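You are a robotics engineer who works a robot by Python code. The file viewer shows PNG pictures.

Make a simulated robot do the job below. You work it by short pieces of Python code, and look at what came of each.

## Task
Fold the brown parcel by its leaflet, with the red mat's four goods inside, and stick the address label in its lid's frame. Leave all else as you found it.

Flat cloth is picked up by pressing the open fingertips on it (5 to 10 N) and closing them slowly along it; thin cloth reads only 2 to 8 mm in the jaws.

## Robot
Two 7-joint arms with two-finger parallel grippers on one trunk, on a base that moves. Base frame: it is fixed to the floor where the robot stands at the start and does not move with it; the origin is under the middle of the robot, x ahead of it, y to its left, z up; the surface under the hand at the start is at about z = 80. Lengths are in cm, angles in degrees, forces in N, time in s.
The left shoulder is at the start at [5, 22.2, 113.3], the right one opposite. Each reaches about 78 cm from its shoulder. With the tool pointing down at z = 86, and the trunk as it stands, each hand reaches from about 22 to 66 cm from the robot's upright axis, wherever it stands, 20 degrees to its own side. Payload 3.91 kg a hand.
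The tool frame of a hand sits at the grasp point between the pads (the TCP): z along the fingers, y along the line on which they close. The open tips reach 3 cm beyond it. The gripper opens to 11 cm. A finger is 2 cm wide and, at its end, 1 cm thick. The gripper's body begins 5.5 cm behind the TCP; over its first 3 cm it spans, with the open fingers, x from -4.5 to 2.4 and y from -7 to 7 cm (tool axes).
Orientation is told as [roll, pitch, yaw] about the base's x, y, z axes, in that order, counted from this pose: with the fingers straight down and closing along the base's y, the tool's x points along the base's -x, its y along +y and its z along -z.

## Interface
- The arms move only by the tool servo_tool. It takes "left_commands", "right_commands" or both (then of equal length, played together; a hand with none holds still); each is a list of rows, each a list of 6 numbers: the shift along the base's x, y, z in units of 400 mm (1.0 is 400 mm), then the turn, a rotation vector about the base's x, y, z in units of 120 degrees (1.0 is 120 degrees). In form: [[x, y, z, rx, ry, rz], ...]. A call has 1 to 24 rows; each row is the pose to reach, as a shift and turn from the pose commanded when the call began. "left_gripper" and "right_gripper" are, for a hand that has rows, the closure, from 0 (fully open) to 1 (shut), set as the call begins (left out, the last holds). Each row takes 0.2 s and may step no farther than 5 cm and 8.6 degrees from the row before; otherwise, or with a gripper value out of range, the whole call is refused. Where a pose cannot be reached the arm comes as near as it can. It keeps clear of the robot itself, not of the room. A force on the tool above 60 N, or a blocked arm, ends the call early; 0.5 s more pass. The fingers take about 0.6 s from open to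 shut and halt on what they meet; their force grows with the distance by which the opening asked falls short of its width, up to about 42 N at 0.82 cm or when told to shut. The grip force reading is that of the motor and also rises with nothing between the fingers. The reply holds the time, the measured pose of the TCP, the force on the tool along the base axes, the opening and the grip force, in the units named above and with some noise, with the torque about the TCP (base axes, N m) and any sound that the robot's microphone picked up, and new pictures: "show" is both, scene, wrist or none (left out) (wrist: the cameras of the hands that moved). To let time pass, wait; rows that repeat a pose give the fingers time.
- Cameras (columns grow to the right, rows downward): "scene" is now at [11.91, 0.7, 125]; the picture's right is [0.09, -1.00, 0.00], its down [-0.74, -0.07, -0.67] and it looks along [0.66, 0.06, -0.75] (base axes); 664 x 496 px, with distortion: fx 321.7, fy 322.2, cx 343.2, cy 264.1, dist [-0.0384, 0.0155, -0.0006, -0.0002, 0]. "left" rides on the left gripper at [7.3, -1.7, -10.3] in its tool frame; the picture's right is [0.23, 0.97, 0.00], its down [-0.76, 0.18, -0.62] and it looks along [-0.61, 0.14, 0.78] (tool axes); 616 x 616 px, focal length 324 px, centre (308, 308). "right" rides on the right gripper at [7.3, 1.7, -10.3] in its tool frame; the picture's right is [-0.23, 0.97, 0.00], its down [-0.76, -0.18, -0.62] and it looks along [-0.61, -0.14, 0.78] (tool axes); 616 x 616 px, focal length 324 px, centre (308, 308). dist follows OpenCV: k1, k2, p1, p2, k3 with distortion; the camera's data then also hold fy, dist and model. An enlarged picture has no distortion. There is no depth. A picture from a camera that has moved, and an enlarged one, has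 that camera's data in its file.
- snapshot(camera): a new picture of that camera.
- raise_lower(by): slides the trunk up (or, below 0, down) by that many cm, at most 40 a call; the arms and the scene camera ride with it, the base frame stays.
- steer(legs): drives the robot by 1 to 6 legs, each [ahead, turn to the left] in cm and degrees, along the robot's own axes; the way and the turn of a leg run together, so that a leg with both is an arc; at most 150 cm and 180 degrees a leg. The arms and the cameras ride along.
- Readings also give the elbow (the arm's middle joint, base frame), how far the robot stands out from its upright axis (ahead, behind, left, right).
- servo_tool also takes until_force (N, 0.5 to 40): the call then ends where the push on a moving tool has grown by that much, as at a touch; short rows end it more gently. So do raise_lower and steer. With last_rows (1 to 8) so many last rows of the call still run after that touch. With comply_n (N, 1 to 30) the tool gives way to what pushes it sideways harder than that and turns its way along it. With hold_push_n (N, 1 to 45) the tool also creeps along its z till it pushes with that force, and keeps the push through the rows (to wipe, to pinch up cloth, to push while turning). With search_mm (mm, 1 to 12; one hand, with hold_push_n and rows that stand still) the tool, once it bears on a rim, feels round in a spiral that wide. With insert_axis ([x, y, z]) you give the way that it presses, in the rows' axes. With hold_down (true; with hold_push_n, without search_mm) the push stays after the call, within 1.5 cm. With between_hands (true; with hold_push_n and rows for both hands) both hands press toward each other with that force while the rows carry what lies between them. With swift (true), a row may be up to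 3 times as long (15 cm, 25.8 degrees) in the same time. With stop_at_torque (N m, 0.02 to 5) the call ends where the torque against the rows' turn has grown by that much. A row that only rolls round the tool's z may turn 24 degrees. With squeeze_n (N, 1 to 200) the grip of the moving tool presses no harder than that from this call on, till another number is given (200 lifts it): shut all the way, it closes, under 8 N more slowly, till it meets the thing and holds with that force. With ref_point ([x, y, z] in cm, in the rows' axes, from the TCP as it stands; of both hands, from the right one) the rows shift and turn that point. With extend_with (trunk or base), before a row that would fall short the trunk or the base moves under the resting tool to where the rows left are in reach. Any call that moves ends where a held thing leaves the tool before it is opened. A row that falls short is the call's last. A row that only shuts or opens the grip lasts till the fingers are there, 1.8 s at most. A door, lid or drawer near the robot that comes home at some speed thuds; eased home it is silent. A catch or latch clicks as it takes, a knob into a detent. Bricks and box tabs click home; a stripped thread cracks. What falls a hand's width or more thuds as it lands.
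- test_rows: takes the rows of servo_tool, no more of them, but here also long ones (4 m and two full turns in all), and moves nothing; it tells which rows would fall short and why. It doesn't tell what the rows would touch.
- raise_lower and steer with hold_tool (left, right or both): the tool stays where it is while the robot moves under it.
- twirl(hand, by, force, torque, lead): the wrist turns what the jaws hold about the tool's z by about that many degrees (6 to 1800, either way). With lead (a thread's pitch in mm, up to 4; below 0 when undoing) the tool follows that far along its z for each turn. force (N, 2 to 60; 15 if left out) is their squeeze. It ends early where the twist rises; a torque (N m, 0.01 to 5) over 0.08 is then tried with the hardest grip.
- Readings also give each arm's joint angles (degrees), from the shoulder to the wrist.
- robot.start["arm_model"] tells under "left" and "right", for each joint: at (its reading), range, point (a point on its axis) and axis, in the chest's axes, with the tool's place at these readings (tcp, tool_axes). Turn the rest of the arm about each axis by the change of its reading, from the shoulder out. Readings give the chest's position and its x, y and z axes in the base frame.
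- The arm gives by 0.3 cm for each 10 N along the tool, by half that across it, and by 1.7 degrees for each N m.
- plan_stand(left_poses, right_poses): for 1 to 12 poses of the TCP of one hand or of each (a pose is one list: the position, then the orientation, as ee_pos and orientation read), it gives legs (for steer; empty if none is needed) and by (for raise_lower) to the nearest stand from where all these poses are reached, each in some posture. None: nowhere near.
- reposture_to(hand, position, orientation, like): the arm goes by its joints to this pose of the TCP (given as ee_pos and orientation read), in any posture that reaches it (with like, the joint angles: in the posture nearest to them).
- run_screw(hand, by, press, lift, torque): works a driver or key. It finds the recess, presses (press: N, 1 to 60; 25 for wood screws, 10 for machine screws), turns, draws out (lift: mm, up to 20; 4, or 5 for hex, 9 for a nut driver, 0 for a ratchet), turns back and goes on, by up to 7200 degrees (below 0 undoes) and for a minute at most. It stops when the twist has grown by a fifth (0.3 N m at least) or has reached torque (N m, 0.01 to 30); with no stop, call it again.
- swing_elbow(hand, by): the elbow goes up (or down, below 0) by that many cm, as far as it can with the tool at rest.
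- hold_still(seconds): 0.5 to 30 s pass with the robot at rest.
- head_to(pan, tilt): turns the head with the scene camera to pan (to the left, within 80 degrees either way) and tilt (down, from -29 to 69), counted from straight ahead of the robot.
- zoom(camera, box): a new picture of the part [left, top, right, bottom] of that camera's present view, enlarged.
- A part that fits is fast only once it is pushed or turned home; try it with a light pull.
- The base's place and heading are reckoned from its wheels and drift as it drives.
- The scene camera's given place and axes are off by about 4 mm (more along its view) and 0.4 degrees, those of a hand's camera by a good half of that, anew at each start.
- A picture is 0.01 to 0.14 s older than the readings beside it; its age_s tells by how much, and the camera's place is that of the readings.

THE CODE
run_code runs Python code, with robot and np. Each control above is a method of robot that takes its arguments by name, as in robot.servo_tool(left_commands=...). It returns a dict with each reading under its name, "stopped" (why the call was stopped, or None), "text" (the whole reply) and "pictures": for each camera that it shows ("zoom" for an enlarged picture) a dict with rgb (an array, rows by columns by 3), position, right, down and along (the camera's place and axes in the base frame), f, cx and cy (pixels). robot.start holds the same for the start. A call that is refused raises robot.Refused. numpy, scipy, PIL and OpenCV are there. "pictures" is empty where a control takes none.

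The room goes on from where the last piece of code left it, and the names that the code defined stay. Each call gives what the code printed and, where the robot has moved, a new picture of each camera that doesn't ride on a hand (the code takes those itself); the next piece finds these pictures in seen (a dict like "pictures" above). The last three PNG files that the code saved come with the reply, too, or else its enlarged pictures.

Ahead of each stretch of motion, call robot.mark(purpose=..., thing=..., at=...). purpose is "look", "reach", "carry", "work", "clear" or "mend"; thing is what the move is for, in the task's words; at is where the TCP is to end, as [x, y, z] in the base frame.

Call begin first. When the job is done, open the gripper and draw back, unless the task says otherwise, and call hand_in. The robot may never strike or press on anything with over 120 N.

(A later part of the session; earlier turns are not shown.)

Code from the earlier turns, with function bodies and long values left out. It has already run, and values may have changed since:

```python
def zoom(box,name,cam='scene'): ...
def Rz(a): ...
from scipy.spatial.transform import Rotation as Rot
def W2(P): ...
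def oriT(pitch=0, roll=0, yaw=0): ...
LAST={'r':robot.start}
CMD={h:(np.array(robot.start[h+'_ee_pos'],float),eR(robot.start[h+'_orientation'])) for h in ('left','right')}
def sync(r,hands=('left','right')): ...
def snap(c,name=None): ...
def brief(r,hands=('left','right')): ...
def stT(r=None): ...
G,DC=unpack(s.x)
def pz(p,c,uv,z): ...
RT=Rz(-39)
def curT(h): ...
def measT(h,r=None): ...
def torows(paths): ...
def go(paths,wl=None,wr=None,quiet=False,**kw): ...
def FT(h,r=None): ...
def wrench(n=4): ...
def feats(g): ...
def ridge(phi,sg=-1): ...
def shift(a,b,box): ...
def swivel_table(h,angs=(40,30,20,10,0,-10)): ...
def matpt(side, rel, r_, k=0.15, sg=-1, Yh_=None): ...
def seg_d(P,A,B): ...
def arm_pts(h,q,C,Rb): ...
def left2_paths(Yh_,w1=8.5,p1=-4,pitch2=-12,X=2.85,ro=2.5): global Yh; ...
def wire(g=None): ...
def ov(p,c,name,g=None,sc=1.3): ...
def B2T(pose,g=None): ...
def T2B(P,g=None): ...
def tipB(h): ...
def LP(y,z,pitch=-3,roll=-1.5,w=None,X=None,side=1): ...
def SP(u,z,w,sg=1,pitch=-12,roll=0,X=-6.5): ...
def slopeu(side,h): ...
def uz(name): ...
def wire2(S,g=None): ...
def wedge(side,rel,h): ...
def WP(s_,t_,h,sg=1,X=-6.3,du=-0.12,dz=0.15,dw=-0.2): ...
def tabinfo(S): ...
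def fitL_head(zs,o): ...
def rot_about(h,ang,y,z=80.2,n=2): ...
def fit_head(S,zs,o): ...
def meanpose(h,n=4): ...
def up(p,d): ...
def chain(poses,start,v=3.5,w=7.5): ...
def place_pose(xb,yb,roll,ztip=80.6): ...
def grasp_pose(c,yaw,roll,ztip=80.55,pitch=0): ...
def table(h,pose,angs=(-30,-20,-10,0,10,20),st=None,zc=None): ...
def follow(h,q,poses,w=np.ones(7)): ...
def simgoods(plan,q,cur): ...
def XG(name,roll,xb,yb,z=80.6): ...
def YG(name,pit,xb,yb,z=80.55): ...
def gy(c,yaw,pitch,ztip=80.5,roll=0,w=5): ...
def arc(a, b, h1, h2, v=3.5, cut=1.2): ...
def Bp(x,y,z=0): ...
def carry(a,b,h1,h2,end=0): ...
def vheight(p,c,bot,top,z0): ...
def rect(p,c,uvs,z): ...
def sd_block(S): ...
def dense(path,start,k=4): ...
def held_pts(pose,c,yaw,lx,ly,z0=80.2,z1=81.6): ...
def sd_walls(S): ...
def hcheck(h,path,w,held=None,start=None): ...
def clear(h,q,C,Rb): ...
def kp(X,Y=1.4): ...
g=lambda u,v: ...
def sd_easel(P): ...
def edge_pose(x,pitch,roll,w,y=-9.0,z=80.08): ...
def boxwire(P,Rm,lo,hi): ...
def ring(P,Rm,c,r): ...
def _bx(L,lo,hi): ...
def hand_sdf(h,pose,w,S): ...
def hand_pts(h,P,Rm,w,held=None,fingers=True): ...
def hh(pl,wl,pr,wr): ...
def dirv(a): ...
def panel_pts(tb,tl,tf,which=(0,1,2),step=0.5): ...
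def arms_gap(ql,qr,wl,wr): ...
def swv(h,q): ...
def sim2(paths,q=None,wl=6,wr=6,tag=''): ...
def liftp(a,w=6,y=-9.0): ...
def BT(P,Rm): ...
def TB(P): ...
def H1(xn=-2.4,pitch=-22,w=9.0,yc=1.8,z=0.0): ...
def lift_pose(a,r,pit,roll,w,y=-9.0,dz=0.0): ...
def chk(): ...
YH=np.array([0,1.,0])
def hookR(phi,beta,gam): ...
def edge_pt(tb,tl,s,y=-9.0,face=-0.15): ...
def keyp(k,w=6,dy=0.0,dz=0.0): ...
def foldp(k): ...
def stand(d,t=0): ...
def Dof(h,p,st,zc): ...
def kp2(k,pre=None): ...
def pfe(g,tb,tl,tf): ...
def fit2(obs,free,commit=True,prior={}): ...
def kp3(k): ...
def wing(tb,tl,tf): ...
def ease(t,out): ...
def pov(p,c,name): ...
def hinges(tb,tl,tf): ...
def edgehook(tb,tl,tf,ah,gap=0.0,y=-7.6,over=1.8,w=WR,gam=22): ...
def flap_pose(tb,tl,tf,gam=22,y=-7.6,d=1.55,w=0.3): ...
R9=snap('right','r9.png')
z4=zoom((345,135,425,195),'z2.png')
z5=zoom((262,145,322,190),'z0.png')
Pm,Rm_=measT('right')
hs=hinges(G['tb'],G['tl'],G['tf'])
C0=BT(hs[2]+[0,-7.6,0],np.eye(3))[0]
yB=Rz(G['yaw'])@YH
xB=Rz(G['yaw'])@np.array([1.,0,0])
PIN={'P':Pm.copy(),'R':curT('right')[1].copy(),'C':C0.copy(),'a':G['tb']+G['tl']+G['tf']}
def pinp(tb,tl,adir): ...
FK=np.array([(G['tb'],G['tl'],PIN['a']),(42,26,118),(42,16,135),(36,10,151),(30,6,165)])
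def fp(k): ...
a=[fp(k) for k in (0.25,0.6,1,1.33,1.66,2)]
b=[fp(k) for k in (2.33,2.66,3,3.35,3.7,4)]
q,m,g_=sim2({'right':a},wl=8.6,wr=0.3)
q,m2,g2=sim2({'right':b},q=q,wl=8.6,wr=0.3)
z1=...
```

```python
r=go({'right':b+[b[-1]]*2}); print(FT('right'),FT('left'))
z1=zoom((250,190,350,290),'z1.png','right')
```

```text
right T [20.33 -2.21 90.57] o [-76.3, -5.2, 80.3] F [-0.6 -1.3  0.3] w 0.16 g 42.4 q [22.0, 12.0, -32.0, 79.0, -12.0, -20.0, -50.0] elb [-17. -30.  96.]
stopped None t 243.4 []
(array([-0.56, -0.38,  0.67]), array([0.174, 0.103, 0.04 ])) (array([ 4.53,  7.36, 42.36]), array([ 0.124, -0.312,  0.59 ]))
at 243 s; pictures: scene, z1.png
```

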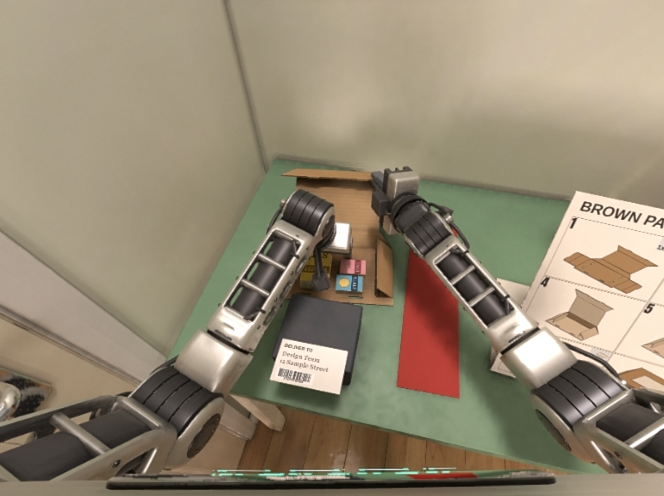

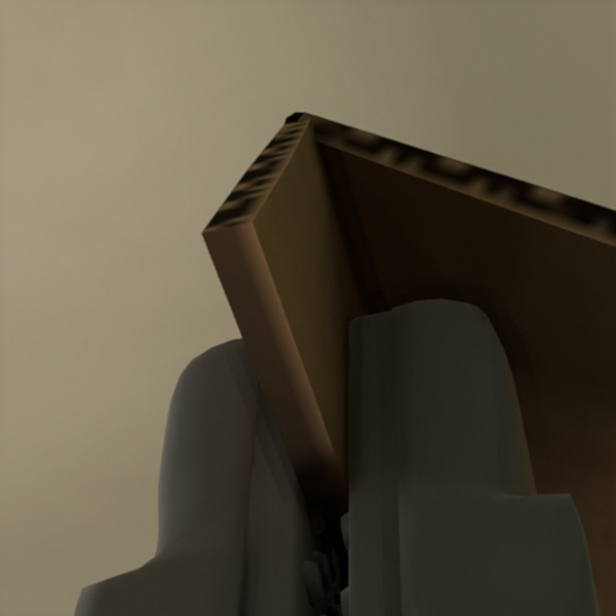

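```python
def cmom():
    F,M=FT('right'); P,Rm=measT('right'); C=P+Rm@((PIN['C']-PIN['P'])@PIN['R']); return round(float((M-np.cross((C-P)/100,F))@yB),3),(F@Rz(G['yaw'])).round(1)
print('at 129',cmom())
a=[pinp(30+14*t,6+8*t,165-12*t) for t in (0.33,0.66,1)]; q,m,g_=sim2({'right':a},wl=8.6,wr=0.3)
r=go({'right':a+[a[-1]]*3}); print('at 95',cmom())
```

```text
at 129 (0.101, array([-0.6, -0.3,  0.7]))
 {'reasel': 2.8} gap 4.1  {'right': (8, 26)} {'r': ([26, 20, -39, 98, 6, -45, -51], 'sw35')}
right T [16.76 -2.71 95.07] o [-64.0, -9.7, 78.7] F [-1.5 -0.3  0.6] w 0.16 g 42.2 q [26.0, 20.0, -38.0, 97.0, 5.0, -45.0, -51.0] elb [-15. -34.  97.]
stopped None t 244.6 []
at 95 (0.234, array([-2.6, -0.5, -0.2]))
at 245 s; pictures: scene
```

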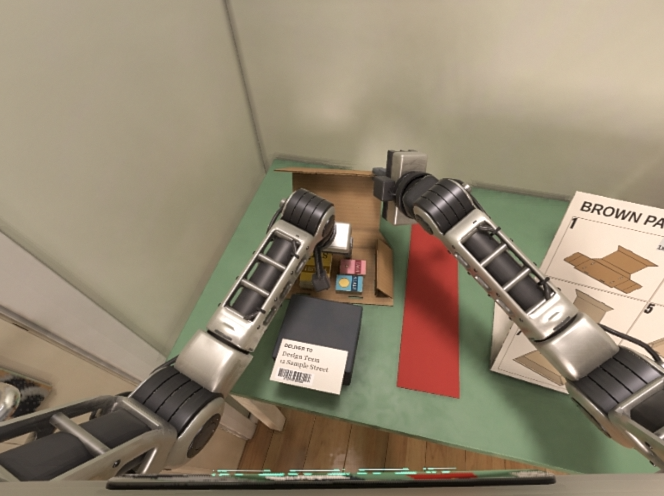

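```python
a=[pinp(44,14,d) for d in (145.5,138,130.5,123)]; q,m,g_=sim2({'right':a},wl=8.6,wr=0.3)
r=go({'right':a+[a[-1]]*3}); print('at 65',cmom(),FT('right'))
```

```text
{'reasel': 2.4} gap 4.9  {'right': (8, 33)} {'r': ([44, 17, -37, 85, 36, -74, -56], 'sw36')}
right T [18.58 -2.59 96.79] o [-34.3, -18.1, 71.4] F [-2.1 -1.3  0. ] w 0.16 g 42.1 q [44.0, 16.0, -37.0, 85.0, 36.0, -73.0, -56.0] elb [ -9. -31. 102.]
stopped None t 246.3 []
at 65 (0.131, array([-3.1, -0.2, -0.3])) (array([-3.  , -0.58, -0.3 ]), array([ 0.151,  0.29 , -0.06 ]))
at 246 s; pictures: scene
```

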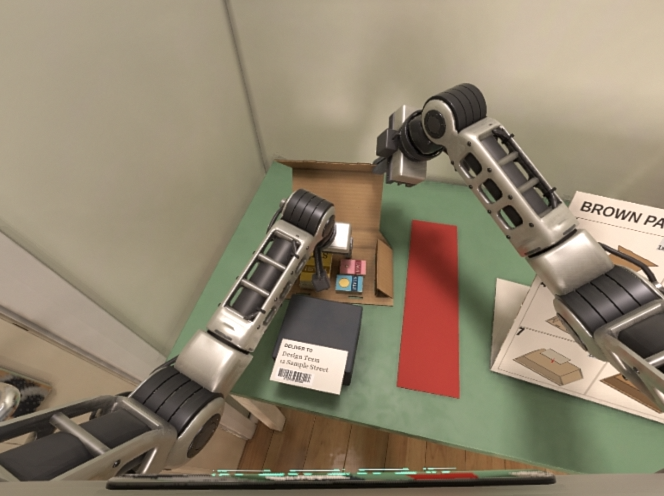

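```python
a=[pinp(44,14,d) for d in (117,110,103)]; q,m,g_=sim2({'right':a},wl=8.6,wr=6)
r=go({'right':a},wr=6.5); print(FT('right'))
R9=snap('right','r9.png'); z4=zoom((345,135,425,195),'z2.png'); z5=zoom((262,140,322,185),'z0.png')
```

```text
{'reasel': 2.3} gap 8.7  {'right': (6, 28)} {'r': ([57, 10, -34, 62, 48, -87, -61], 'sw33')}
right T [20.22 -2.27 97.59] o [-14.1, -21.1, 64.5] F [-0.1 -0.2 -0.4] w 6.51 g 0.0 q [57.0, 10.0, -34.0, 62.0, 48.0, -86.0, -61.0] elb [ -5. -26. 107.]
stopped None t 247.4 []
(array([-0.09, -0.2 , -0.4 ]), array([ 0.019, -0.023,  0.02 ]))
at 247 s; pictures: scene, r9.png, z2.png, z0.png
```

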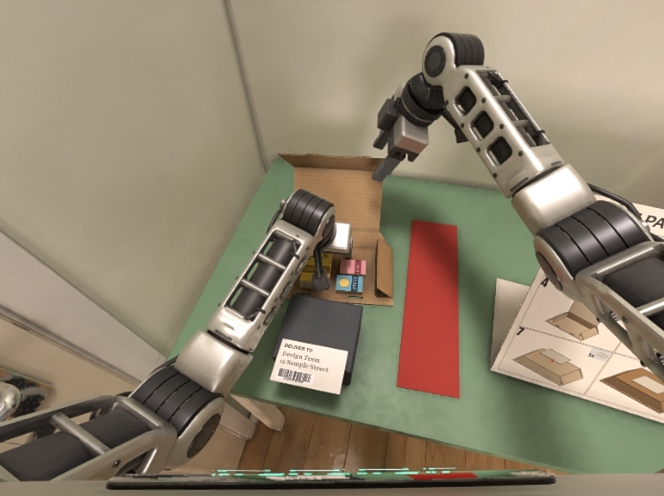

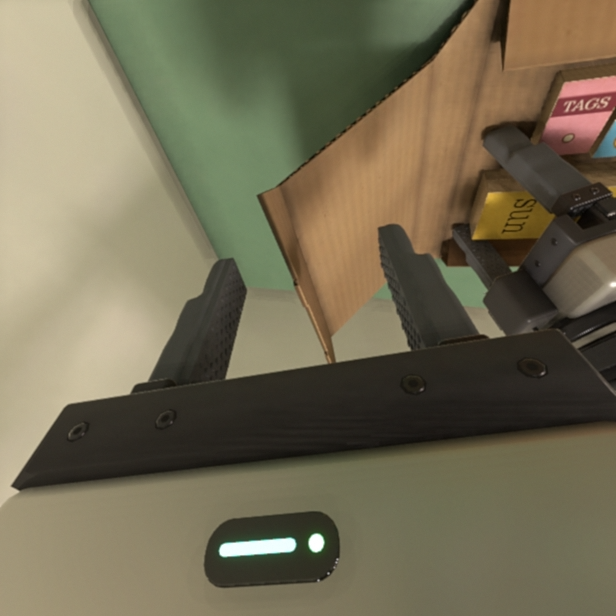

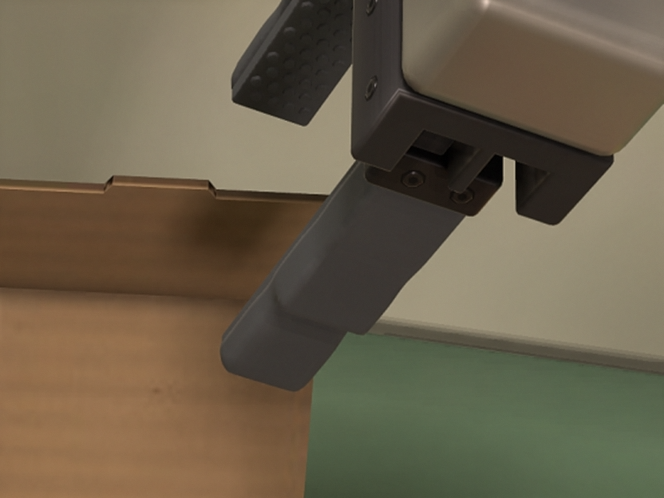

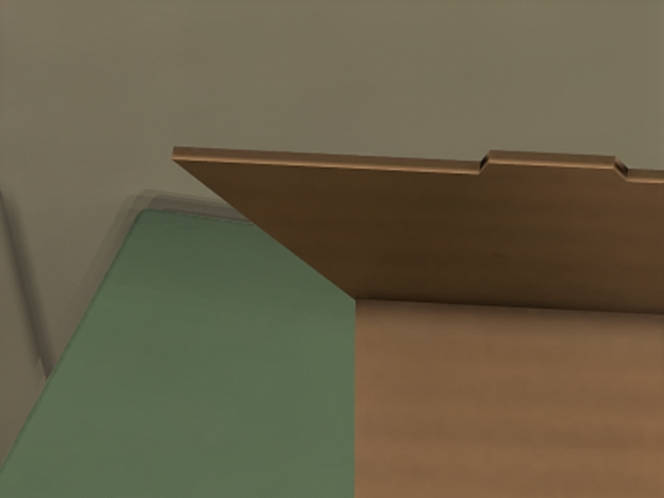

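```python
z6=zoom((365,215,405,320),'z0.png')
fit2([('r',R9,{'flapR':(262,194),'flcR':(279,187),'lidR':(433,61),'flcL':(331,336)}),('s',z4,{'t4R':(215,197),'t1R':(105,193)}),('s',z5,{'flapL':(173,158),'flcL':(356,299),'t4L':(479,175),'t1L':(626,181)})],['tb','tl','tf','yaw','y0','x0'],prior={'yaw':(8.3,0.3),'y0':(5.1,0.1),'x0':(10.54,0.1)})
```

```text
{'tb': (33.07, 1.09), 'tl': (18.08, 1.39), 'tf': (51.92, 0.97), 'yaw': (8.38, 0.15), 'y0': (5.1, 0.04), 'x0': (10.43, 0.04)} rms 0.55
at 247 s; pictures: z0.png
```

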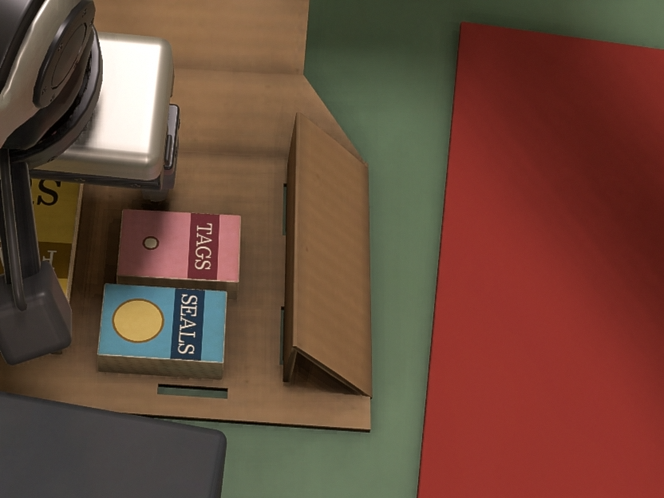

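```python
def fcorn(w,side):
    return np.array([[x,side*(w/2+t),z] for x in (-0.96,0.96) for t,z in ((0.03,2.97),(0.6,2.97),(1.0,2.6))])
def RA(pit,roll=20,yaw=35): return oriT(pit,roll,yaw)
def lidpush(tb,tl,d,pit,y,w=6,roll=20,yaw=35,gap=0.0):
    h=hinges(tb,tl,0); n=dirv(tb+tl+90); Rm=RA(pit,roll,yaw); Cn=fcorn(w,1)@Rm.T; c=Cn[np.argmax(Cn@n)]
    return BT(h[1]+d*dirv(tb+tl)-(0.15+gap)*n+[0,y,0]-c,Rm)
def tippose(x,z,pit,y,w=6,roll=20,yaw=35):
    Rm=RA(pit,roll,yaw); return BT(np.array([x,y,z])-Rm@[0.96,w/2+0.3,2.97],Rm)
def solve_phi(p,w,tf=52,tbf=lambda ph:np.clip(35+(ph-51)*0.42,35,66)):
    for ph in np.arange(51,175,1.0):
        tb=tbf(ph); d=hand_sdf('right',p,w,panel_pts(tb,ph-tb,tf,(1,2),0.25))
        if d.min()>0.12:
            Pn=panel_pts(tb,ph-tb,tf,(1,2),0.25); return ph,((Pn[d.argmin()]-p[0])@p[1]).round(1)
print(hinges(G['tb'],G['tl'],G['tf']))
WAY=[tippose(12.6,15.9,-22,0.5),tippose(12.4,10.0,-20,2.0),tippose(9.0,11.8,-16,3),tippose(5,12.3,-10,4),tippose(1.5,11.0,-6,5),tippose(0.5,8.2,-5,5.5),lidpush(66,54,3.0,-5,6),lidpush(90,45,3.3,-5,6),lidpush(90,62,3.3,-5,6)]
st,zc=stT()
for p in WAY: print(p[0].round(1),'D %.1f'%Dof('right',p,st,zc),solve_phi(p,6))
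c0=curT('right'); Pn=panel_pts(G['tb'],G['tl'],G['tf'],(1,2),0.2)
aR=chain([(c0[0]+[0.3,1.0,2.6],c0[1]),WAY[0],WAY[1]],c0,v=3); print([round(hand_sdf('right',p,6.3,Pn).min()-0.15,1) for p in dense(aR,c0,1)])
def lippose(x=-12.95,z=0.0,y=10.2,pit=-32,roll=-13):
    Rm=oriT(pit,roll); return BT(np.array([x,y+0.5,z])-Rm@[0.55,0.5,2.97],Rm)
lp=lippose(); print('lip tip corners',[TB(lp[0]+lp[1]@[x,y,2.97]).round(2).tolist() for x in (.96,-.96) for y in (-.7,.7)])
ml=measT('left'); l0=up(ml,4.0); aL=chain([(lp[0]+[1.5,-1.5,5.8],lp[1]),(lp[0]+[-0.6,0,3.0],lp[1]),up(lp,0.6)],l0,v=3.2)
q,m,g_=sim2({'left':[l0]},wl=8.6,wr=6.5); q,m,g_=sim2({'left':aL,'right':aR},q=q,wl=4,wr=6,tag='approach'); hcheck('left',aL[2:]+[lp],0,start=aL[1]); hcheck('left',aL[:2],8.6,start=l0)
q,m,g_=sim2({'left':[lp],'right':chain(WAY[2:],WAY[1],v=2.5)},q=q,wl=0,wr=6,tag='close')
print('left vs lid',[(ph,round(hand_sdf('left',lp,0,panel_pts(90,ph-90,52,(1,2),0.2)).min()-0.15,1)) for ph in range(120,170,5)])
```

```text
(array([ 0.37115568,  0.        , -0.16      ]), array([3.65094277, 0.        , 1.97554506]), array([11.08350788,  0.        , 11.2025542 ]), array([10.26608513,  0.        , 14.72412232]))
[24.7  4.4 99. ] D 56.1 (np.float64(51.0), array([2.9, 5.2, 3.3]))
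[24.4  5.8 93.1] D 58.0 (np.float64(55.0), array([ 1.1,  5.3, -2.4]))
[21.1  6.4 94.8] D 56.2 (np.float64(68.0), array([1.2, 4.7, 0.5]))
[17.4  6.9 95.1] D 54.9 (np.float64(67.0), array([-1. ,  2.8, -1. ]))
[14.   7.5 93.6] D 53.8 (np.float64(51.0), array([-1.8, -5.4,  4.3]))
[13.   7.9 90.8] D 54.1 (np.float64(51.0), array([-1.3, -4.8,  3.6]))
[13.5  8.  88.2] D 55.3 (np.float64(123.0), array([1.1, 3.9, 3. ]))
[10.8  7.8 88.7] D 52.9 (np.float64(51.0), array([-1.6, -4.8,  3.9]))
[10.2  7.7 88. ] D 52.6 (np.float64(51.0), array([-1.6, -4.8,  3.9]))
[np.float64(3.7), np.float64(3.3), np.float64(2.8), np.float64(2.3), np.float64(1.7), np.float64(1.3), np.float64(1.1), np.float64(1.0), np.float64(1.4), np.float64(2.0), np.float64(1.2), np.float64(0.1), np.float64(-0.4)]
lip tip corners [[-13.3, 9.48, 0.06], [-13.3, 10.85, -0.26], [-11.67, 9.71, 1.05], [-11.67, 11.07, 0.73]]
 {} gap 8.2  {'left': (8, 3)} {'l': ([24, -7, -28, 87, -3, -88, 21], 'sw6')}
approach {'lblock': 1.2} gap 12.2  {'left': (8, 4), 'right': (2, 13)} {'l': ([-7, 8, -15, 117, 10, -74, 18], 'sw8'), 'r': ([66, -10, -28, 25, 32, -63, -9], 'sw22')}
left hand: block 0.6 walls 0.1
left hand: block 5.0 walls 0.5
close {'lblock': 0.6} gap 10.1  {'left': (8, 5), 'right': (8, 11)} {'l': ([-8, 8, -16, 116, 10, -72, 18], 'sw8'), 'r': ([44, -7, -33, 61, 31, -85, 4], 'sw18')}
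left vs lid [(120, np.float64(5.5)), (125, np.float64(4.3)), (130, np.float64(3.1)), (135, np.float64(2.0)), (140, np.float64(1.3)), (145, np.float64(1.4)), (150, np.float64(1.7)), (155, np.float64(1.3)), (160, np.float64(0.5)), (165, np.float64(-0.3))]
at 247 s; pictures: none, as the robot has not moved
```

```python
def solve_phi(p,w,tf=52,tbf=lambda ph:np.clip(35+(ph-51)*0.42,35,66)):
    last=None
    for ph in np.arange(172,48,-1.5):
        tb=tbf(ph); Pn=panel_pts(tb,ph-tb,tf,(1,2),0.25); d=hand_sdf('right',p,w,Pn)
        if d.min()<0.15: return ph,((Pn[d.argmin()]-p[0])@p[1]).round(1)
WAY=[tippose(12.8,16.2,-24,-0.5),tippose(13.1,10.0,-23,0.8),tippose(9.5,11.5,-17,2.5),tippose(5.5,11.8,-10,4),tippose(2.2,10.5,-5,5),tippose(0.9,8.2,-3,5.7),lidpush(66,54,3.0,-3,6),lidpush(90,45,3.3,-4,6),lidpush(90,62,3.3,-5,6)]
for i,p in enumerate(WAY): print(TB(p[0]).round(1),'D %.1f'%Dof('right',p,st,zc),solve_phi(p,6,tbf=(lambda ph:np.clip(35+(ph-51)*0.42,35,66)) if i<7 else (lambda ph:90)))
aR=chain([(c0[0]+[0.3,1.0,2.6],c0[1]),WAY[0],WAY[1]],c0,v=3); print([round(hand_sdf('right',p,6.3,Pn).min()-0.15,1) for p in dense(aR,c0,1)])
for pit,roll,y in ((-32,-13,10.2),(-30,-16,10.3),(-28,-16,10.3),(-30,-20,10.3)):
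    lp=lippose(y=y,pit=pit,roll=roll); S,r_=hand_pts('left',*lp,0); d=sd_block(S)-r_
    print(pit,roll,y,'block %.1f'%d.min(),((S[d.argmin()]-lp[0])@lp[1]).round(1),[round(hand_sdf('left',lp,0,panel_pts(90,ph-90,52,(1,2),0.2)).min()-0.15,1) for ph in range(135,170,5)],table('left',lp,(0,8,16)),[TB(lp[0]+lp[1]@[x,y,2.97]).round(2).tolist() for x in (.96,-.96) for y in (.7,)])
```

```text
[14.  -3.8 19. ] D 55.3 None
[14.4 -2.5 12.8] D 57.3 (np.float64(80.5), array([  9.1,   2.1, -10. ]))
[11.2 -0.8 14.2] D 56.2 (np.float64(65.5), array([1.1, 4.7, 0.2]))
[ 7.6  0.8 14.2] D 55.4 (np.float64(83.5), array([1. , 4.5, 0.2]))
[ 4.6  1.9 12.8] D 54.8 (np.float64(98.5), array([ 1.1,  4.7, -0.2]))
[ 3.4  2.6 10.4] D 55.2 (np.float64(109.0), array([1. , 3.7, 2.9]))
[3.3 2.7 8.2] D 55.7 (np.float64(121.0), array([1.1, 3.7, 2.9]))
[0.8 2.7 8.3] D 53.2 (np.float64(134.5), array([1.1, 3.7, 2.9]))
[0.1 2.6 7.6] D 52.6 (np.float64(151.0), array([1.1, 3.7, 3. ]))
[np.float64(3.7), np.float64(3.3), np.float64(2.8), np.float64(2.3), np.float64(1.8), np.float64(1.4), np.float64(1.2), np.float64(1.3), np.float64(1.7), np.float64(2.4), np.float64(1.5), np.float64(0.5), np.float64(-0.1)]
-32 -13 10.2 block 0.6 [ 2.4 -6.1 -5.5] [np.float64(2.0), np.float64(1.3), np.float64(1.4), np.float64(1.7), np.float64(1.3), np.float64(0.5), np.float64(-0.3)] 0:bl0.6(trunk)  8:bl0.6  16:bl0.6 [[-13.3, 10.85, -0.26], [-11.67, 11.07, 0.73]]
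-30 -16 10.3 block 1.1 [ 2.4 -6.1 -5.5] [np.float64(1.7), np.float64(1.0), np.float64(1.3), np.float64(1.4), np.float64(1.1), np.float64(0.3), np.float64(-0.4)] 0:bl1.0(trunk)  8:bl1.0  16:ha0.9 [[-13.31, 10.94, -0.25], [-11.64, 11.2, 0.67]]
-28 -16 10.3 block 1.3 [ 2.4 -6.1 -5.5] [np.float64(1.3), np.float64(0.6), np.float64(1.1), np.float64(1.2), np.float64(0.9), np.float64(0.1), np.float64(-0.6)] 0:bl1.2(trunk)  8:bl1.2  16:ha0.9 [[-13.31, 10.94, -0.24], [-11.62, 11.19, 0.63]]
-30 -20 10.3 block 1.6 [ 2.4 -6.1 -5.5] [np.float64(1.7), np.float64(1.0), np.float64(1.4), np.float64(1.5), np.float64(1.0), np.float64(0.3), np.float64(-0.4)] 0:bl1.4(trunk)  8:bl1.4  16:ha1.0 [[-13.31, 10.92, -0.26], [-11.64, 11.25, 0.64]]
at 247 s; pictures: none, as the robot has not moved
```

```python
lp=lippose(y=10.3,pit=-31,roll=-18)
aR=chain([(c0[0]+[0.3,1.0,2.6],c0[1]),WAY[0],(WAY[1][0]+xB*0.3,WAY[1][1])],c0,v=3)
robot.mark(purpose='reach',thing="lid's back (right hand) and floor's front lip (left hand), step 6",at=list(W2(WAY[1][0])))
rowsL=[list(RT@np.array(d)/40)+[0,0,0] for d in ([0.2,0.2,1.3],[0.2,0.3,3.3],[0,0.3,5.6])]
r=robot.servo_tool(left_commands=rowsL,**torows({'right':aR[:3]})); LAST['r']=r; CMD['right']=(W2(aR[2][0]),RT@aR[2][1]); sync(r,('left',)); brief(r,('left',)); print(tipB('left'))
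l0=curT('left'); aL=chain([(lp[0]+[1.5,-1.5,5.8],lp[1]),(lp[0]+[-0.6,0,3.2],lp[1]),(lp[0]+[-0.4,0,1.3],lp[1])],l0,v=3.2)
q,m,g_=sim2({'left':aL,'right':aR[3:]},wl=4,wr=6); b,wl=hcheck('left',aL,0)
if b>0.9 and m.get('lhandle',9)>0.6 and m['reasel']>1.5 and tipB('left')['left'][0][2]>83.7:
    r=go({'left':aL,'right':aR[3:]},wl=0,wr=6,squeeze_n=200)
    L9=snap('left','l9.png'); R9=snap('right','r9.png')
```

```text
left T [ 7.03  6.72 86.21] o [0.1, -22.1, -35.0] F [-0.2  0.7 -0.9] w 8.58 g 0.2 q [23.0, -6.0, -28.0, 87.0, -2.0, -90.0, 20.0] elb [-27.  14.  96.]
stopped None t 249.2 []
{'left': [[-2.57, 6.42, 83.1], [-0.8, 6.28, 83.83]], 'right': [[-3.23, -2.24, 83.09], [-1.46, -2.37, 83.81]]}
 {'lblock': 2.4} gap 13.1  {'left': (8, 4), 'right': (2, 16)} {'l': ([-8, 8, -11, 119, 17, -75, 15], 'sw7'), 'r': ([63, -7, -28, 32, 29, -63, -7], 'sw22')}
left hand: block 2.5 walls 0.5
at 249 s; pictures: scene
```

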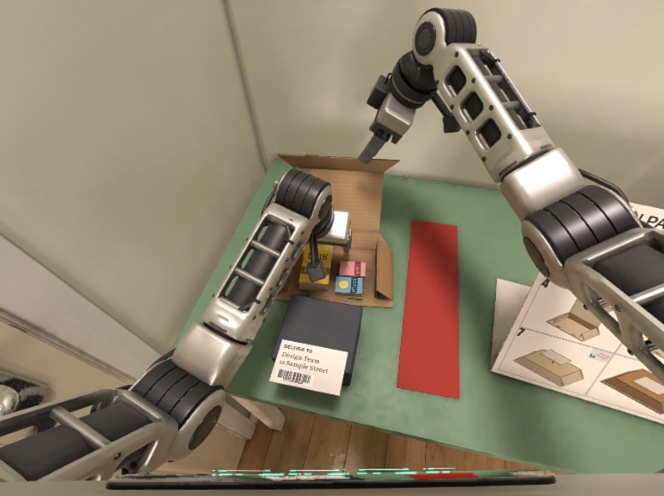

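```python
l0=up(curT('left'),1.7)
aL=chain([(lp[0]+[1.5,-1.5,5.8],lp[1]),(lp[0]+[-0.6,0,3.2],lp[1]),(lp[0]+[-0.4,0,1.3],lp[1])],l0,v=3.2)
r=go({'left':[l0],'right':aR[3:4]},quiet=True)
r=go({'left':aL,'right':aR[4:]},wl=0,wr=6,squeeze_n=200)
L9=snap('left','l9.png'); R9=snap('right','r9.png')
```

```text
left T [-5.6  14.23 84.45] o [-20.5, -29.2, -20.3] F [-0.  -0.3  0.6] w 0.0 g 31.1 q [-9.0, 7.0, -11.0, 119.0, 16.0, -75.0, 14.0] elb [-44.  18.  93.]
right T [25.34  4.72 93.09] o [4.3, -29.7, -0.6] F [-0.3 -0.8  1. ] w 6.0 g 0.1 q [63.0, -7.0, -28.0, 32.0, 29.0, -63.0, -8.0] elb [ -6. -18. 110.]
stopped None t 252.1 []
at 252 s; pictures: scene, l9.png, r9.png
```

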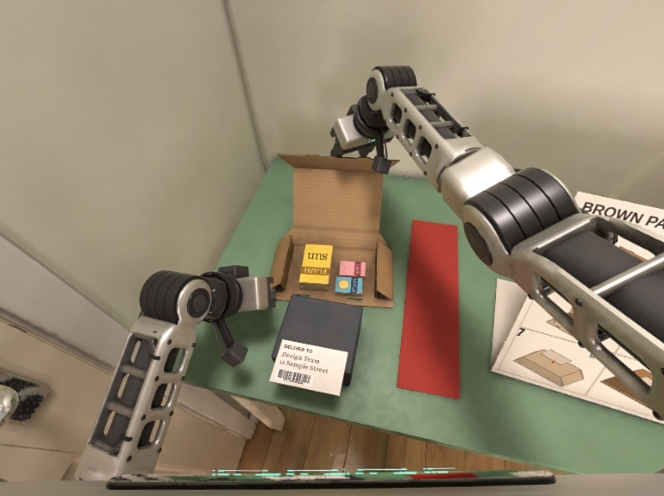

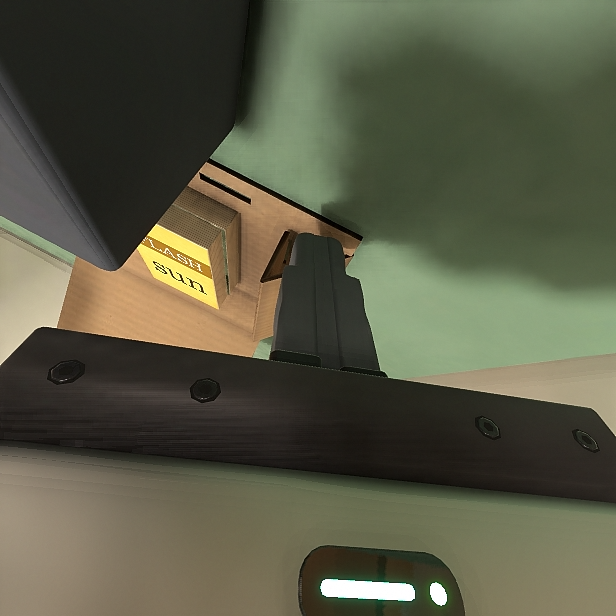

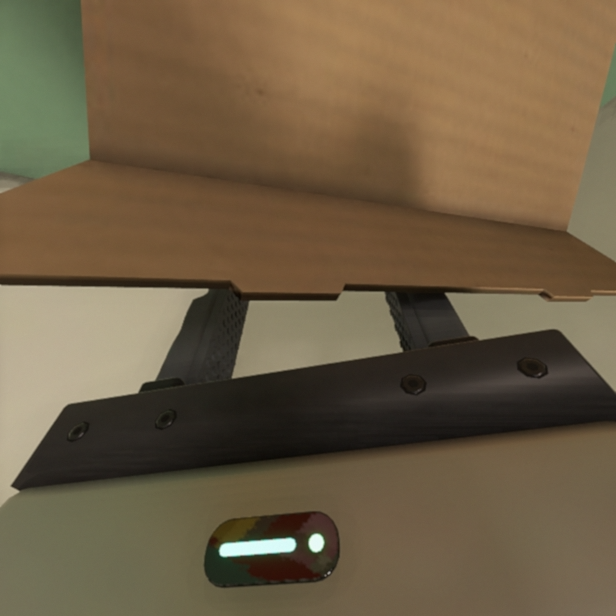

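```python
z3=zoom((268,215,402,315),'z0.png'); z1=zoom((185,140,375,330),'z1.png','left')
```

```text
at 252 s; pictures: z0.png, z1.png
```

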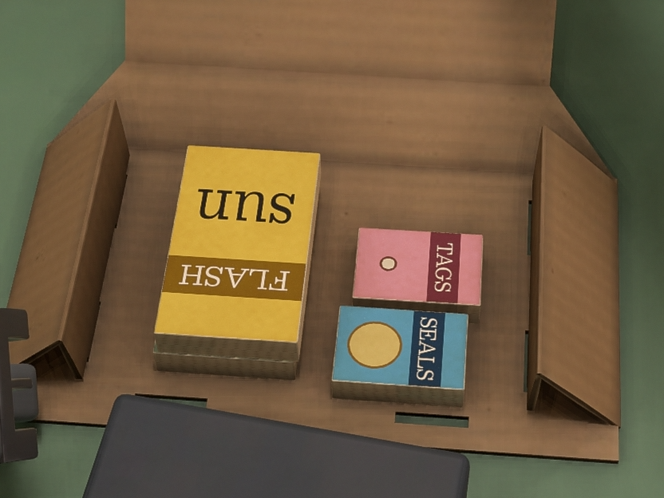

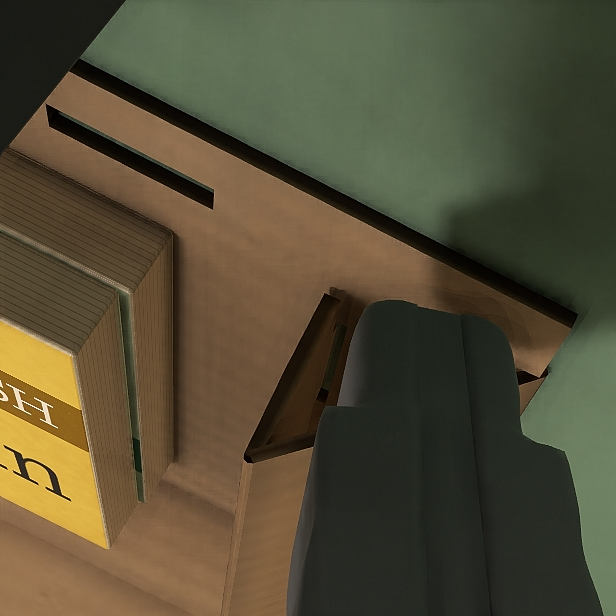

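```python
fit2([('s',z3,{'frontR':(619,459),'fsAR':(396,412),'fsBR':(469,417),'fsAL':(208,398),'fsBL':(135,394),'lidR':(550,86),'lidL':(125,62),'backR':(617,178)}),('l',z1,{'frontL':(573,328),'fsAL':(49,125),'fsDL':(46,104),'fsBL':(213,210),'fsCL':(214,189)}),('r',R9,{'flcR':(91,159),'flcL':(567,231),'t4R':(232,282),'t1R':(345,286),'t1L':(541,292)})],['x0','y0','yaw','tb','tl','tf'])
print('left cam: frontL',TB(pz(z1,'l',(573,328),80.34)).round(2),'edge',TB(pz(z1,'l',(71,71),80.34)).round(2),'slot',[TB(pz(z1,'l',uv,80.34)).round(2).tolist() for uv in [(49,125),(46,104),(213,210),(214,189)]],'wall foot',TB(pz(z1,'l',(548,371),80.34)).round(2))
print('goods front',TB(pz(z3,'s',(463,406),80.34)).round(2),TB(pz(z3,'s',(333,397),80.34)).round(2),TB(pz(z1,'l',(174,234),80.34)).round(2))
yB=Rz(G['yaw'])@YH; xB=Rz(G['yaw'])@np.array([1.,0,0])
```

```text
{'x0': (9.94, 0.01), 'y0': (5.0, 0.01), 'yaw': (8.02, 0.04), 'tb': (39.78, 1.79), 'tl': (8.94, 2.4), 'tf': (51.3, 0.98)} rms 1.56
left cam: frontL [-13.01  12.     0.  ] edge [-13.     4.12   0.  ] slot [[-11.59, 3.6, 0.0], [-12.04, 3.61, 0.0], [-11.57, 6.38, 0.0], [-12.06, 6.38, 0.0]] wall foot [-11.81  12.04   0.  ]
goods front [-10.91  -6.02   0.  ] [-10.91  -1.09   0.  ] [-10.46   5.71   0.  ]
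at 252 s; pictures: none, as the robot has not moved
```

```python
lp=lippose(x=-12.9,y=10.2,pit=-31,roll=-18)
robot.mark(purpose='work',thing="hold the floor's front lip, step 6",at=list(W2(lp[0])))
a=chain([up(lp,0.25),up(lp,-0.1),up(lp,-0.7)],curT('left'),v=1.2)
r=go({'left':a+[a[-1]]*2}); print(FT('left'),tipB('left'))
z1=zoom((185,140,375,330),'z1.png','left')
```

```text
left T [-5.61 14.11 83.14] o [-21.1, -29.7, -20.4] F [-4.3  1.2 13.5] w 0.0 g 31.8 q [-10.0, 8.0, -11.0, 117.0, 17.0, -72.0, 13.0] elb [-44.  18.  93.]
stopped None t 253.3 []
(array([-3.37,  0.7 , 13.35]), array([0.037, 0.017, 0.05 ])) {'left': [[-13.39, 10.27, 80.24], [-11.76, 10.58, 81.19]], 'right': [[-13.4, 10.18, 80.27], [-11.76, 10.49, 81.22]]}
at 253 s; pictures: scene, z1.png
```

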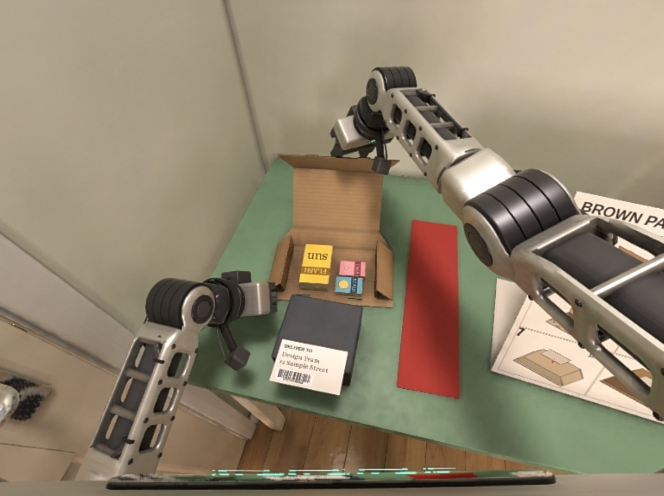

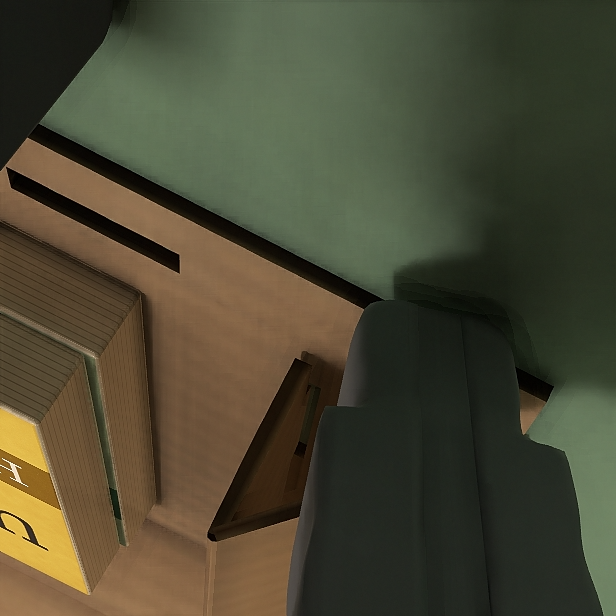

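```python
print(TB(pz(z1,'l',(551,401),80.34)).round(2),TB(pz(z1,'l',(180,273),80.34)).round(2))
WAY=[tippose(9.5,11.5,-17,2.5),tippose(5.5,11.8,-10,4),tippose(2.2,10.5,-5,5),tippose(0.9,8.2,-3,5.7),lidpush(68,52,3.0,-3,6)]
a=chain(WAY,curT('right'),v=2.2); q,m,g_=sim2({'right':a},wl=0,wr=6); print(len(a))
robot.mark(purpose='work',thing="close the parcel's lid, step 6",at=list(W2(lidpush(90,88,3.3,-5,6)[0])))
r=go({'right':a+[a[-1]]*2}); print(FT('right'),FT('left'))
R9=snap('right','r9.png'); L9=snap('left','l9.png')
```

```text
[-12.86  12.26   0.  ] [-11.36   6.52   0.  ]
 {} gap 13.0  {'right': (8, 11)} {'r': ([50, -9, -30, 49, 32, -83, -1], 'sw17')}
10
right T [12.57  7.98 88.59] o [14.8, -13.6, 1.8] F [ 0.5 -0.2  1. ] w 6.0 g 0.1 q [50.0, -10.0, -30.0, 50.0, 32.0, -84.0, -1.0] elb [ -9. -17. 105.]
stopped None t 255.8 []
(array([ 0.61, -0.12,  2.36]), array([ 0.092,  0.061, -0.04 ])) (array([ 0.29,  0.94, 12.01]), array([ 0.074, -0.107, -0.01 ]))
at 256 s; pictures: scene, r9.png, l9.png
```

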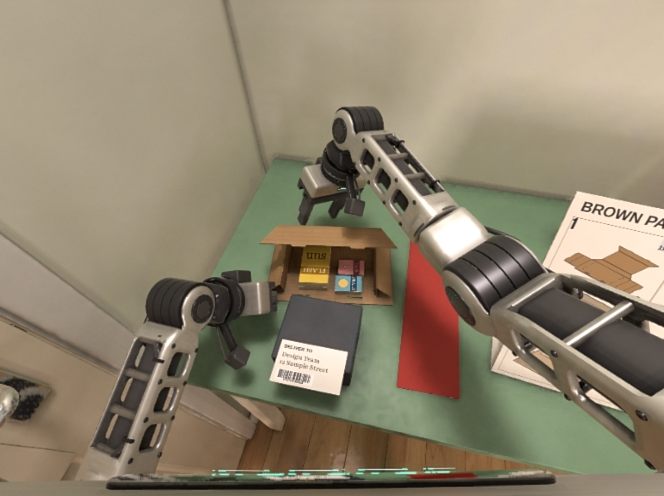

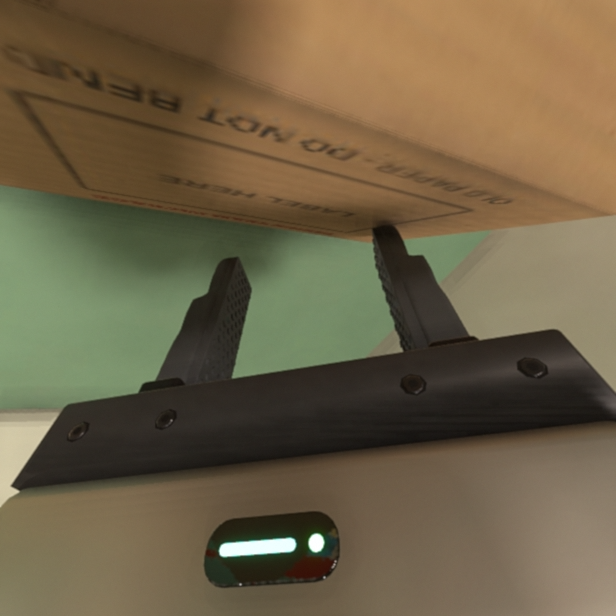

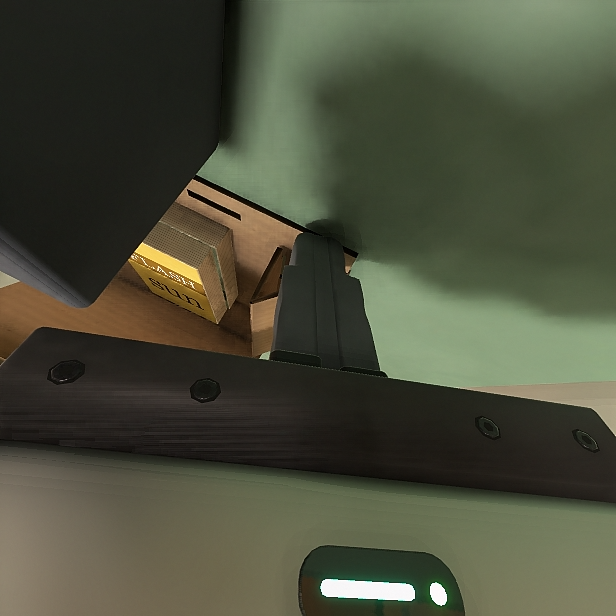

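```python
z3=zoom((255,210,405,315),'z0.png'); z1=zoom((0,0,540,280),'z1.png','right')
```

```text
at 256 s; pictures: z0.png, z1.png
```

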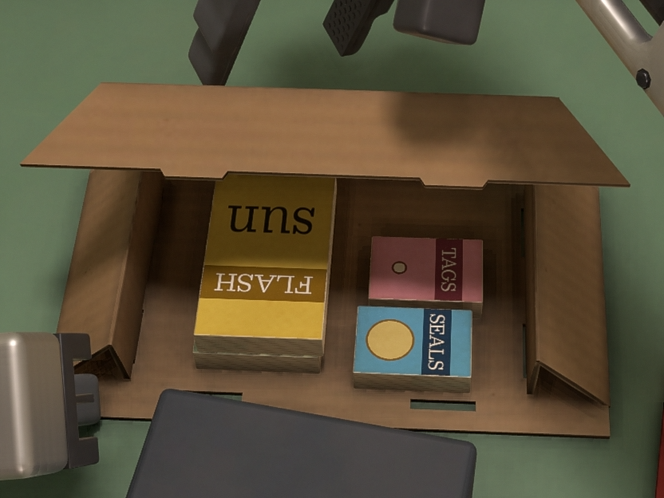

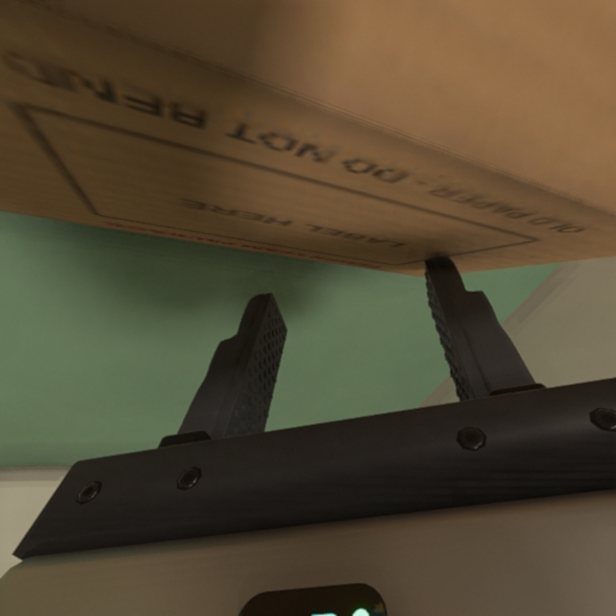

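```python
fit2([('s',z3,{'frontR':(610,434),'fsAR':(411,399),'fsBR':(476,401),'fsAL':(243,393),'flapLO':(20,163),'flapRO':(630,184),'flcLO':(99,82),'flcRO':(558,97)})],['x0','y0','yaw','tb','tl','tf'],prior={'tf':(51.5,1.5),'y0':(5.15,0.15),'yaw':(7.5,0.7)})
def contact_d():
    P,Rm=measT('right'); h=hinges(G['tb'],G['tl'],0); a=G['tb']+G['tl']; C=TB(fcorn(LAST['r']['right_gripper_width'],1)@Rm.T+P); i=np.argmax((C-h[1])@dirv(a+90))
    Cr=TB(fcorn(LAST['r']['right_gripper_width'],-1)@Rm.T+P)
    print('left tip',C[i].round(2),'d %.2f off %.2f'%((C[i]-h[1])@dirv(a),-(C[i]-h[1])@dirv(a+90)-0.15),'| right tip',Cr[Cr[:,0].argmin()].round(2),'corner',h[1].round(2))
contact_d()
```

```text
{'x0': (10.22, 0.04), 'y0': (5.57, 0.03), 'yaw': (9.92, 0.16), 'tb': (32.34, 2.38), 'tl': (99.28, 2.27), 'tf': (55.12, 1.14)} rms 1.44
left tip [0.14 5.36 6.13] d 5.48 off -0.01 | right tip [3.78 0.06 4.48] corner [3.68 0.   1.93]
at 256 s; pictures: none, as the robot has not moved
```

```python
yB=Rz(G['yaw'])@YH; xB=Rz(G['yaw'])@np.array([1.,0,0])
def vgrip(tb,ph,w=7,pit=0,roll=26,yaw=15,yL=6.0,gap=0.0,info=False):
    Rm=oriT(pit,roll,yaw); h=hinges(tb,ph-tb,0); n=dirv(ph+90); Cn=fcorn(w,1)@Rm.T; c=Cn[np.argmax(Cn@n)]
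    zt=Rm[:,2]; m=np.array([zt[2],0,-zt[0]]); m/=np.linalg.norm(m)      # normal of the far finger's leading edge in the x-z plane, toward -x
    E=np.array([[x,-(w/2+t),2.97] for x in (-.96,.96) for t in (0.03,1.0)])@Rm.T; e=E[np.argmax(E@m)]
    A=np.array([[n[0],n[2]],[m[0],m[2]]]); b=np.array([h[1]@n-0.15-c@n,h[1]@m-0.17-gap-e@m]); px,pz_=np.linalg.solve(A,b)
    P=np.array([px,yL-c[1],pz_])
    if info: print('tb',tb,'phi',ph,'d %.2f'%((P+c-h[1])@dirv(ph)),'overlap %.2f'%(h[1][2]-(P+e)[2]),'right tip',(P+e).round(2),'low %.2f'%min((P+Rm@[x,-(w/2+1),2.8])[2] for x in (-1,1)))
    return BT(P,Rm)
VW=[vgrip(33,133,gap=0.45,info=True),vgrip(36,134,info=True),vgrip(50,137,info=True),vgrip(65,141,info=True),vgrip(78,146,info=True),vgrip(90,152,info=True)]
vgrip(90,180,info=True)
c0=curT('right'); pre=(VW[0][0]+[-0.5,0,1.6],VW[0][1])
a=chain([pre,VW[0]],c0,v=1.3); q,m,g_=sim2({'right':a},wl=0,wr=7); q,m,g_=sim2({'right':VW[1:]},q=q,wl=0,wr=7)
for p in [c0]+a: print(TB(p[0]+p[1]@[0.96,3.6,2.97]).round(1),TB(p[0]+p[1]@[0.96,-3.5,2.97]).round(1),end=' | ')
print([round(hand_sdf('right',p,7,panel_pts(tb,ph-tb,53,(2,),0.2)).min(),1) for p,(tb,ph) in zip(VW,[(33,133),(36,134),(50,137),(65,141),(78,146),(90,152)])])
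```

```text
tb 33 phi 133 d 1.93 overlap 1.47 right tip [ 4.27 -0.13  0.5 ] low 0.23
tb 36 phi 134 d 2.54 overlap 1.06 right tip [ 3.71 -0.13  1.08] low 0.82
tb 50 phi 137 d 2.41 overlap 1.24 right tip [ 3.06 -0.13  1.6 ] low 1.34
tb 65 phi 141 d 2.25 overlap 1.45 right tip [ 2.2  -0.13  1.93] low 1.67
tb 78 phi 146 d 2.10 overlap 1.69 right tip [ 1.35 -0.13  1.98] low 1.72
tb 90 phi 152 d 1.96 overlap 1.94 right tip [ 0.54 -0.13  1.82] low 1.55
tb 90 phi 180 d 1.66 overlap 2.84 right tip [ 0.54 -0.13  0.91] low 0.65
 {} gap 13.3  {'right': (8, 10)} {'r': ([56, -13, -22, 28, 36, -74, 4], 'sw11')}
 {} gap 11.2  {'right': (8, 9)} {'r': ([43, -9, -24, 53, 33, -84, 13], 'sw10')}
[0.3 5.5 6.1] [ 4.2 -0.2  4.4] | [0.8 5.7 5.8] [ 4.  -0.2  3.6] | [1.3 6.  5.5] [ 3.9 -0.1  2.8] | [1.9 6.1 5.1] [ 3.8 -0.   2.1] | [2.2 6.1 4.3] [ 4.  -0.1  1.3] | [2.4 6.1 3.5] [ 4.3 -0.1  0.5] | [np.float64(2.1), np.float64(2.6), np.float64(2.9), np.float64(3.5), np.float64(4.2), np.float64(5.2)]
at 256 s; pictures: none, as the robot has not moved
```

```python
print(G)
ps=snap('scene','s.png'); pl=snap('left','l.png'); pr=snap('right','r.png')
```

```text
{'x0': np.float64(10.222826769018527), 'y0': np.float64(5.573893354983962), 'yaw': np.float64(9.923953557950625), 'z': 80.34, 'W': np.float64(12.019750144625924), 'D': np.float64(12.95174949375077), 'a': np.float64(4.715879402644579), 'b': np.float64(3.1931859991101925), 'sf': np.float64(0.04219812516774882), 'sn': np.float64(11.50320981832278), 'sy': np.float64(8.62448034253406), 'sw': np.float64(0.45093698535952953), 's1': np.float64(1.1643846204112773), 's2': np.float64(3.9353434292802065), 's3': np.float64(7.529485830352801), 's4': np.float64(10.29915460276619), 'H': np.float64(4.051109455512697), 'Lw': np.float64(9.002969321290442), 'Ld':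 np.float64(11.966556191804024), 'Fl': np.float64(3.6712052675795133), 'Fw': np.float64(11.655120969069202), 'tR1': 133.5, 'tR2': 136.5, 'tL1': 133.5, 'tL2': 136.5, 'tB': np.float64(-0.16154563938641509), 'tLid': np.float64(-0.042200042464850984), 'tF': np.float64(-0.4857145253497257), 'tap': np.float64(0.30513264777518406), 'tap0': np.float64(0.020238996369033382), 'f1': np.float64(11.542672704799855), 'f2': np.float64(12.028593603167113), 'fy1': np.float64(3.5846925497790205), 'fy2': np.float64(6.368899391114515), 'tab': np.float64(0.30887607350517593), 't1': np.float64(1.273416275204365), 't2': np.float64(3.8799363421700614), 't3': np.float64(7.6232642746907056), 't4': np.float64(10.206014581824851), 'tc': np.float64(0.18164156179779575), 'ph': np.float64(0.9647201438194007), 'pz': np.float64(2.957634904380963), 'pw': np.float64(0.08780438849229374), 'H2': np.float64(3.9137649395093415), 'L2': np.float64(11.848237082626127), 'F2': np.float64(3.6151932085496568), 'hx': np.float64(0.37115568205444655), 'tb': np.float64(32.339665476141775), 'tl': np.float64(99.28188407716563), 'tf': np.float64(55.11642884039492)}
at 256 s; pictures: s.png, l.png, r.png
```

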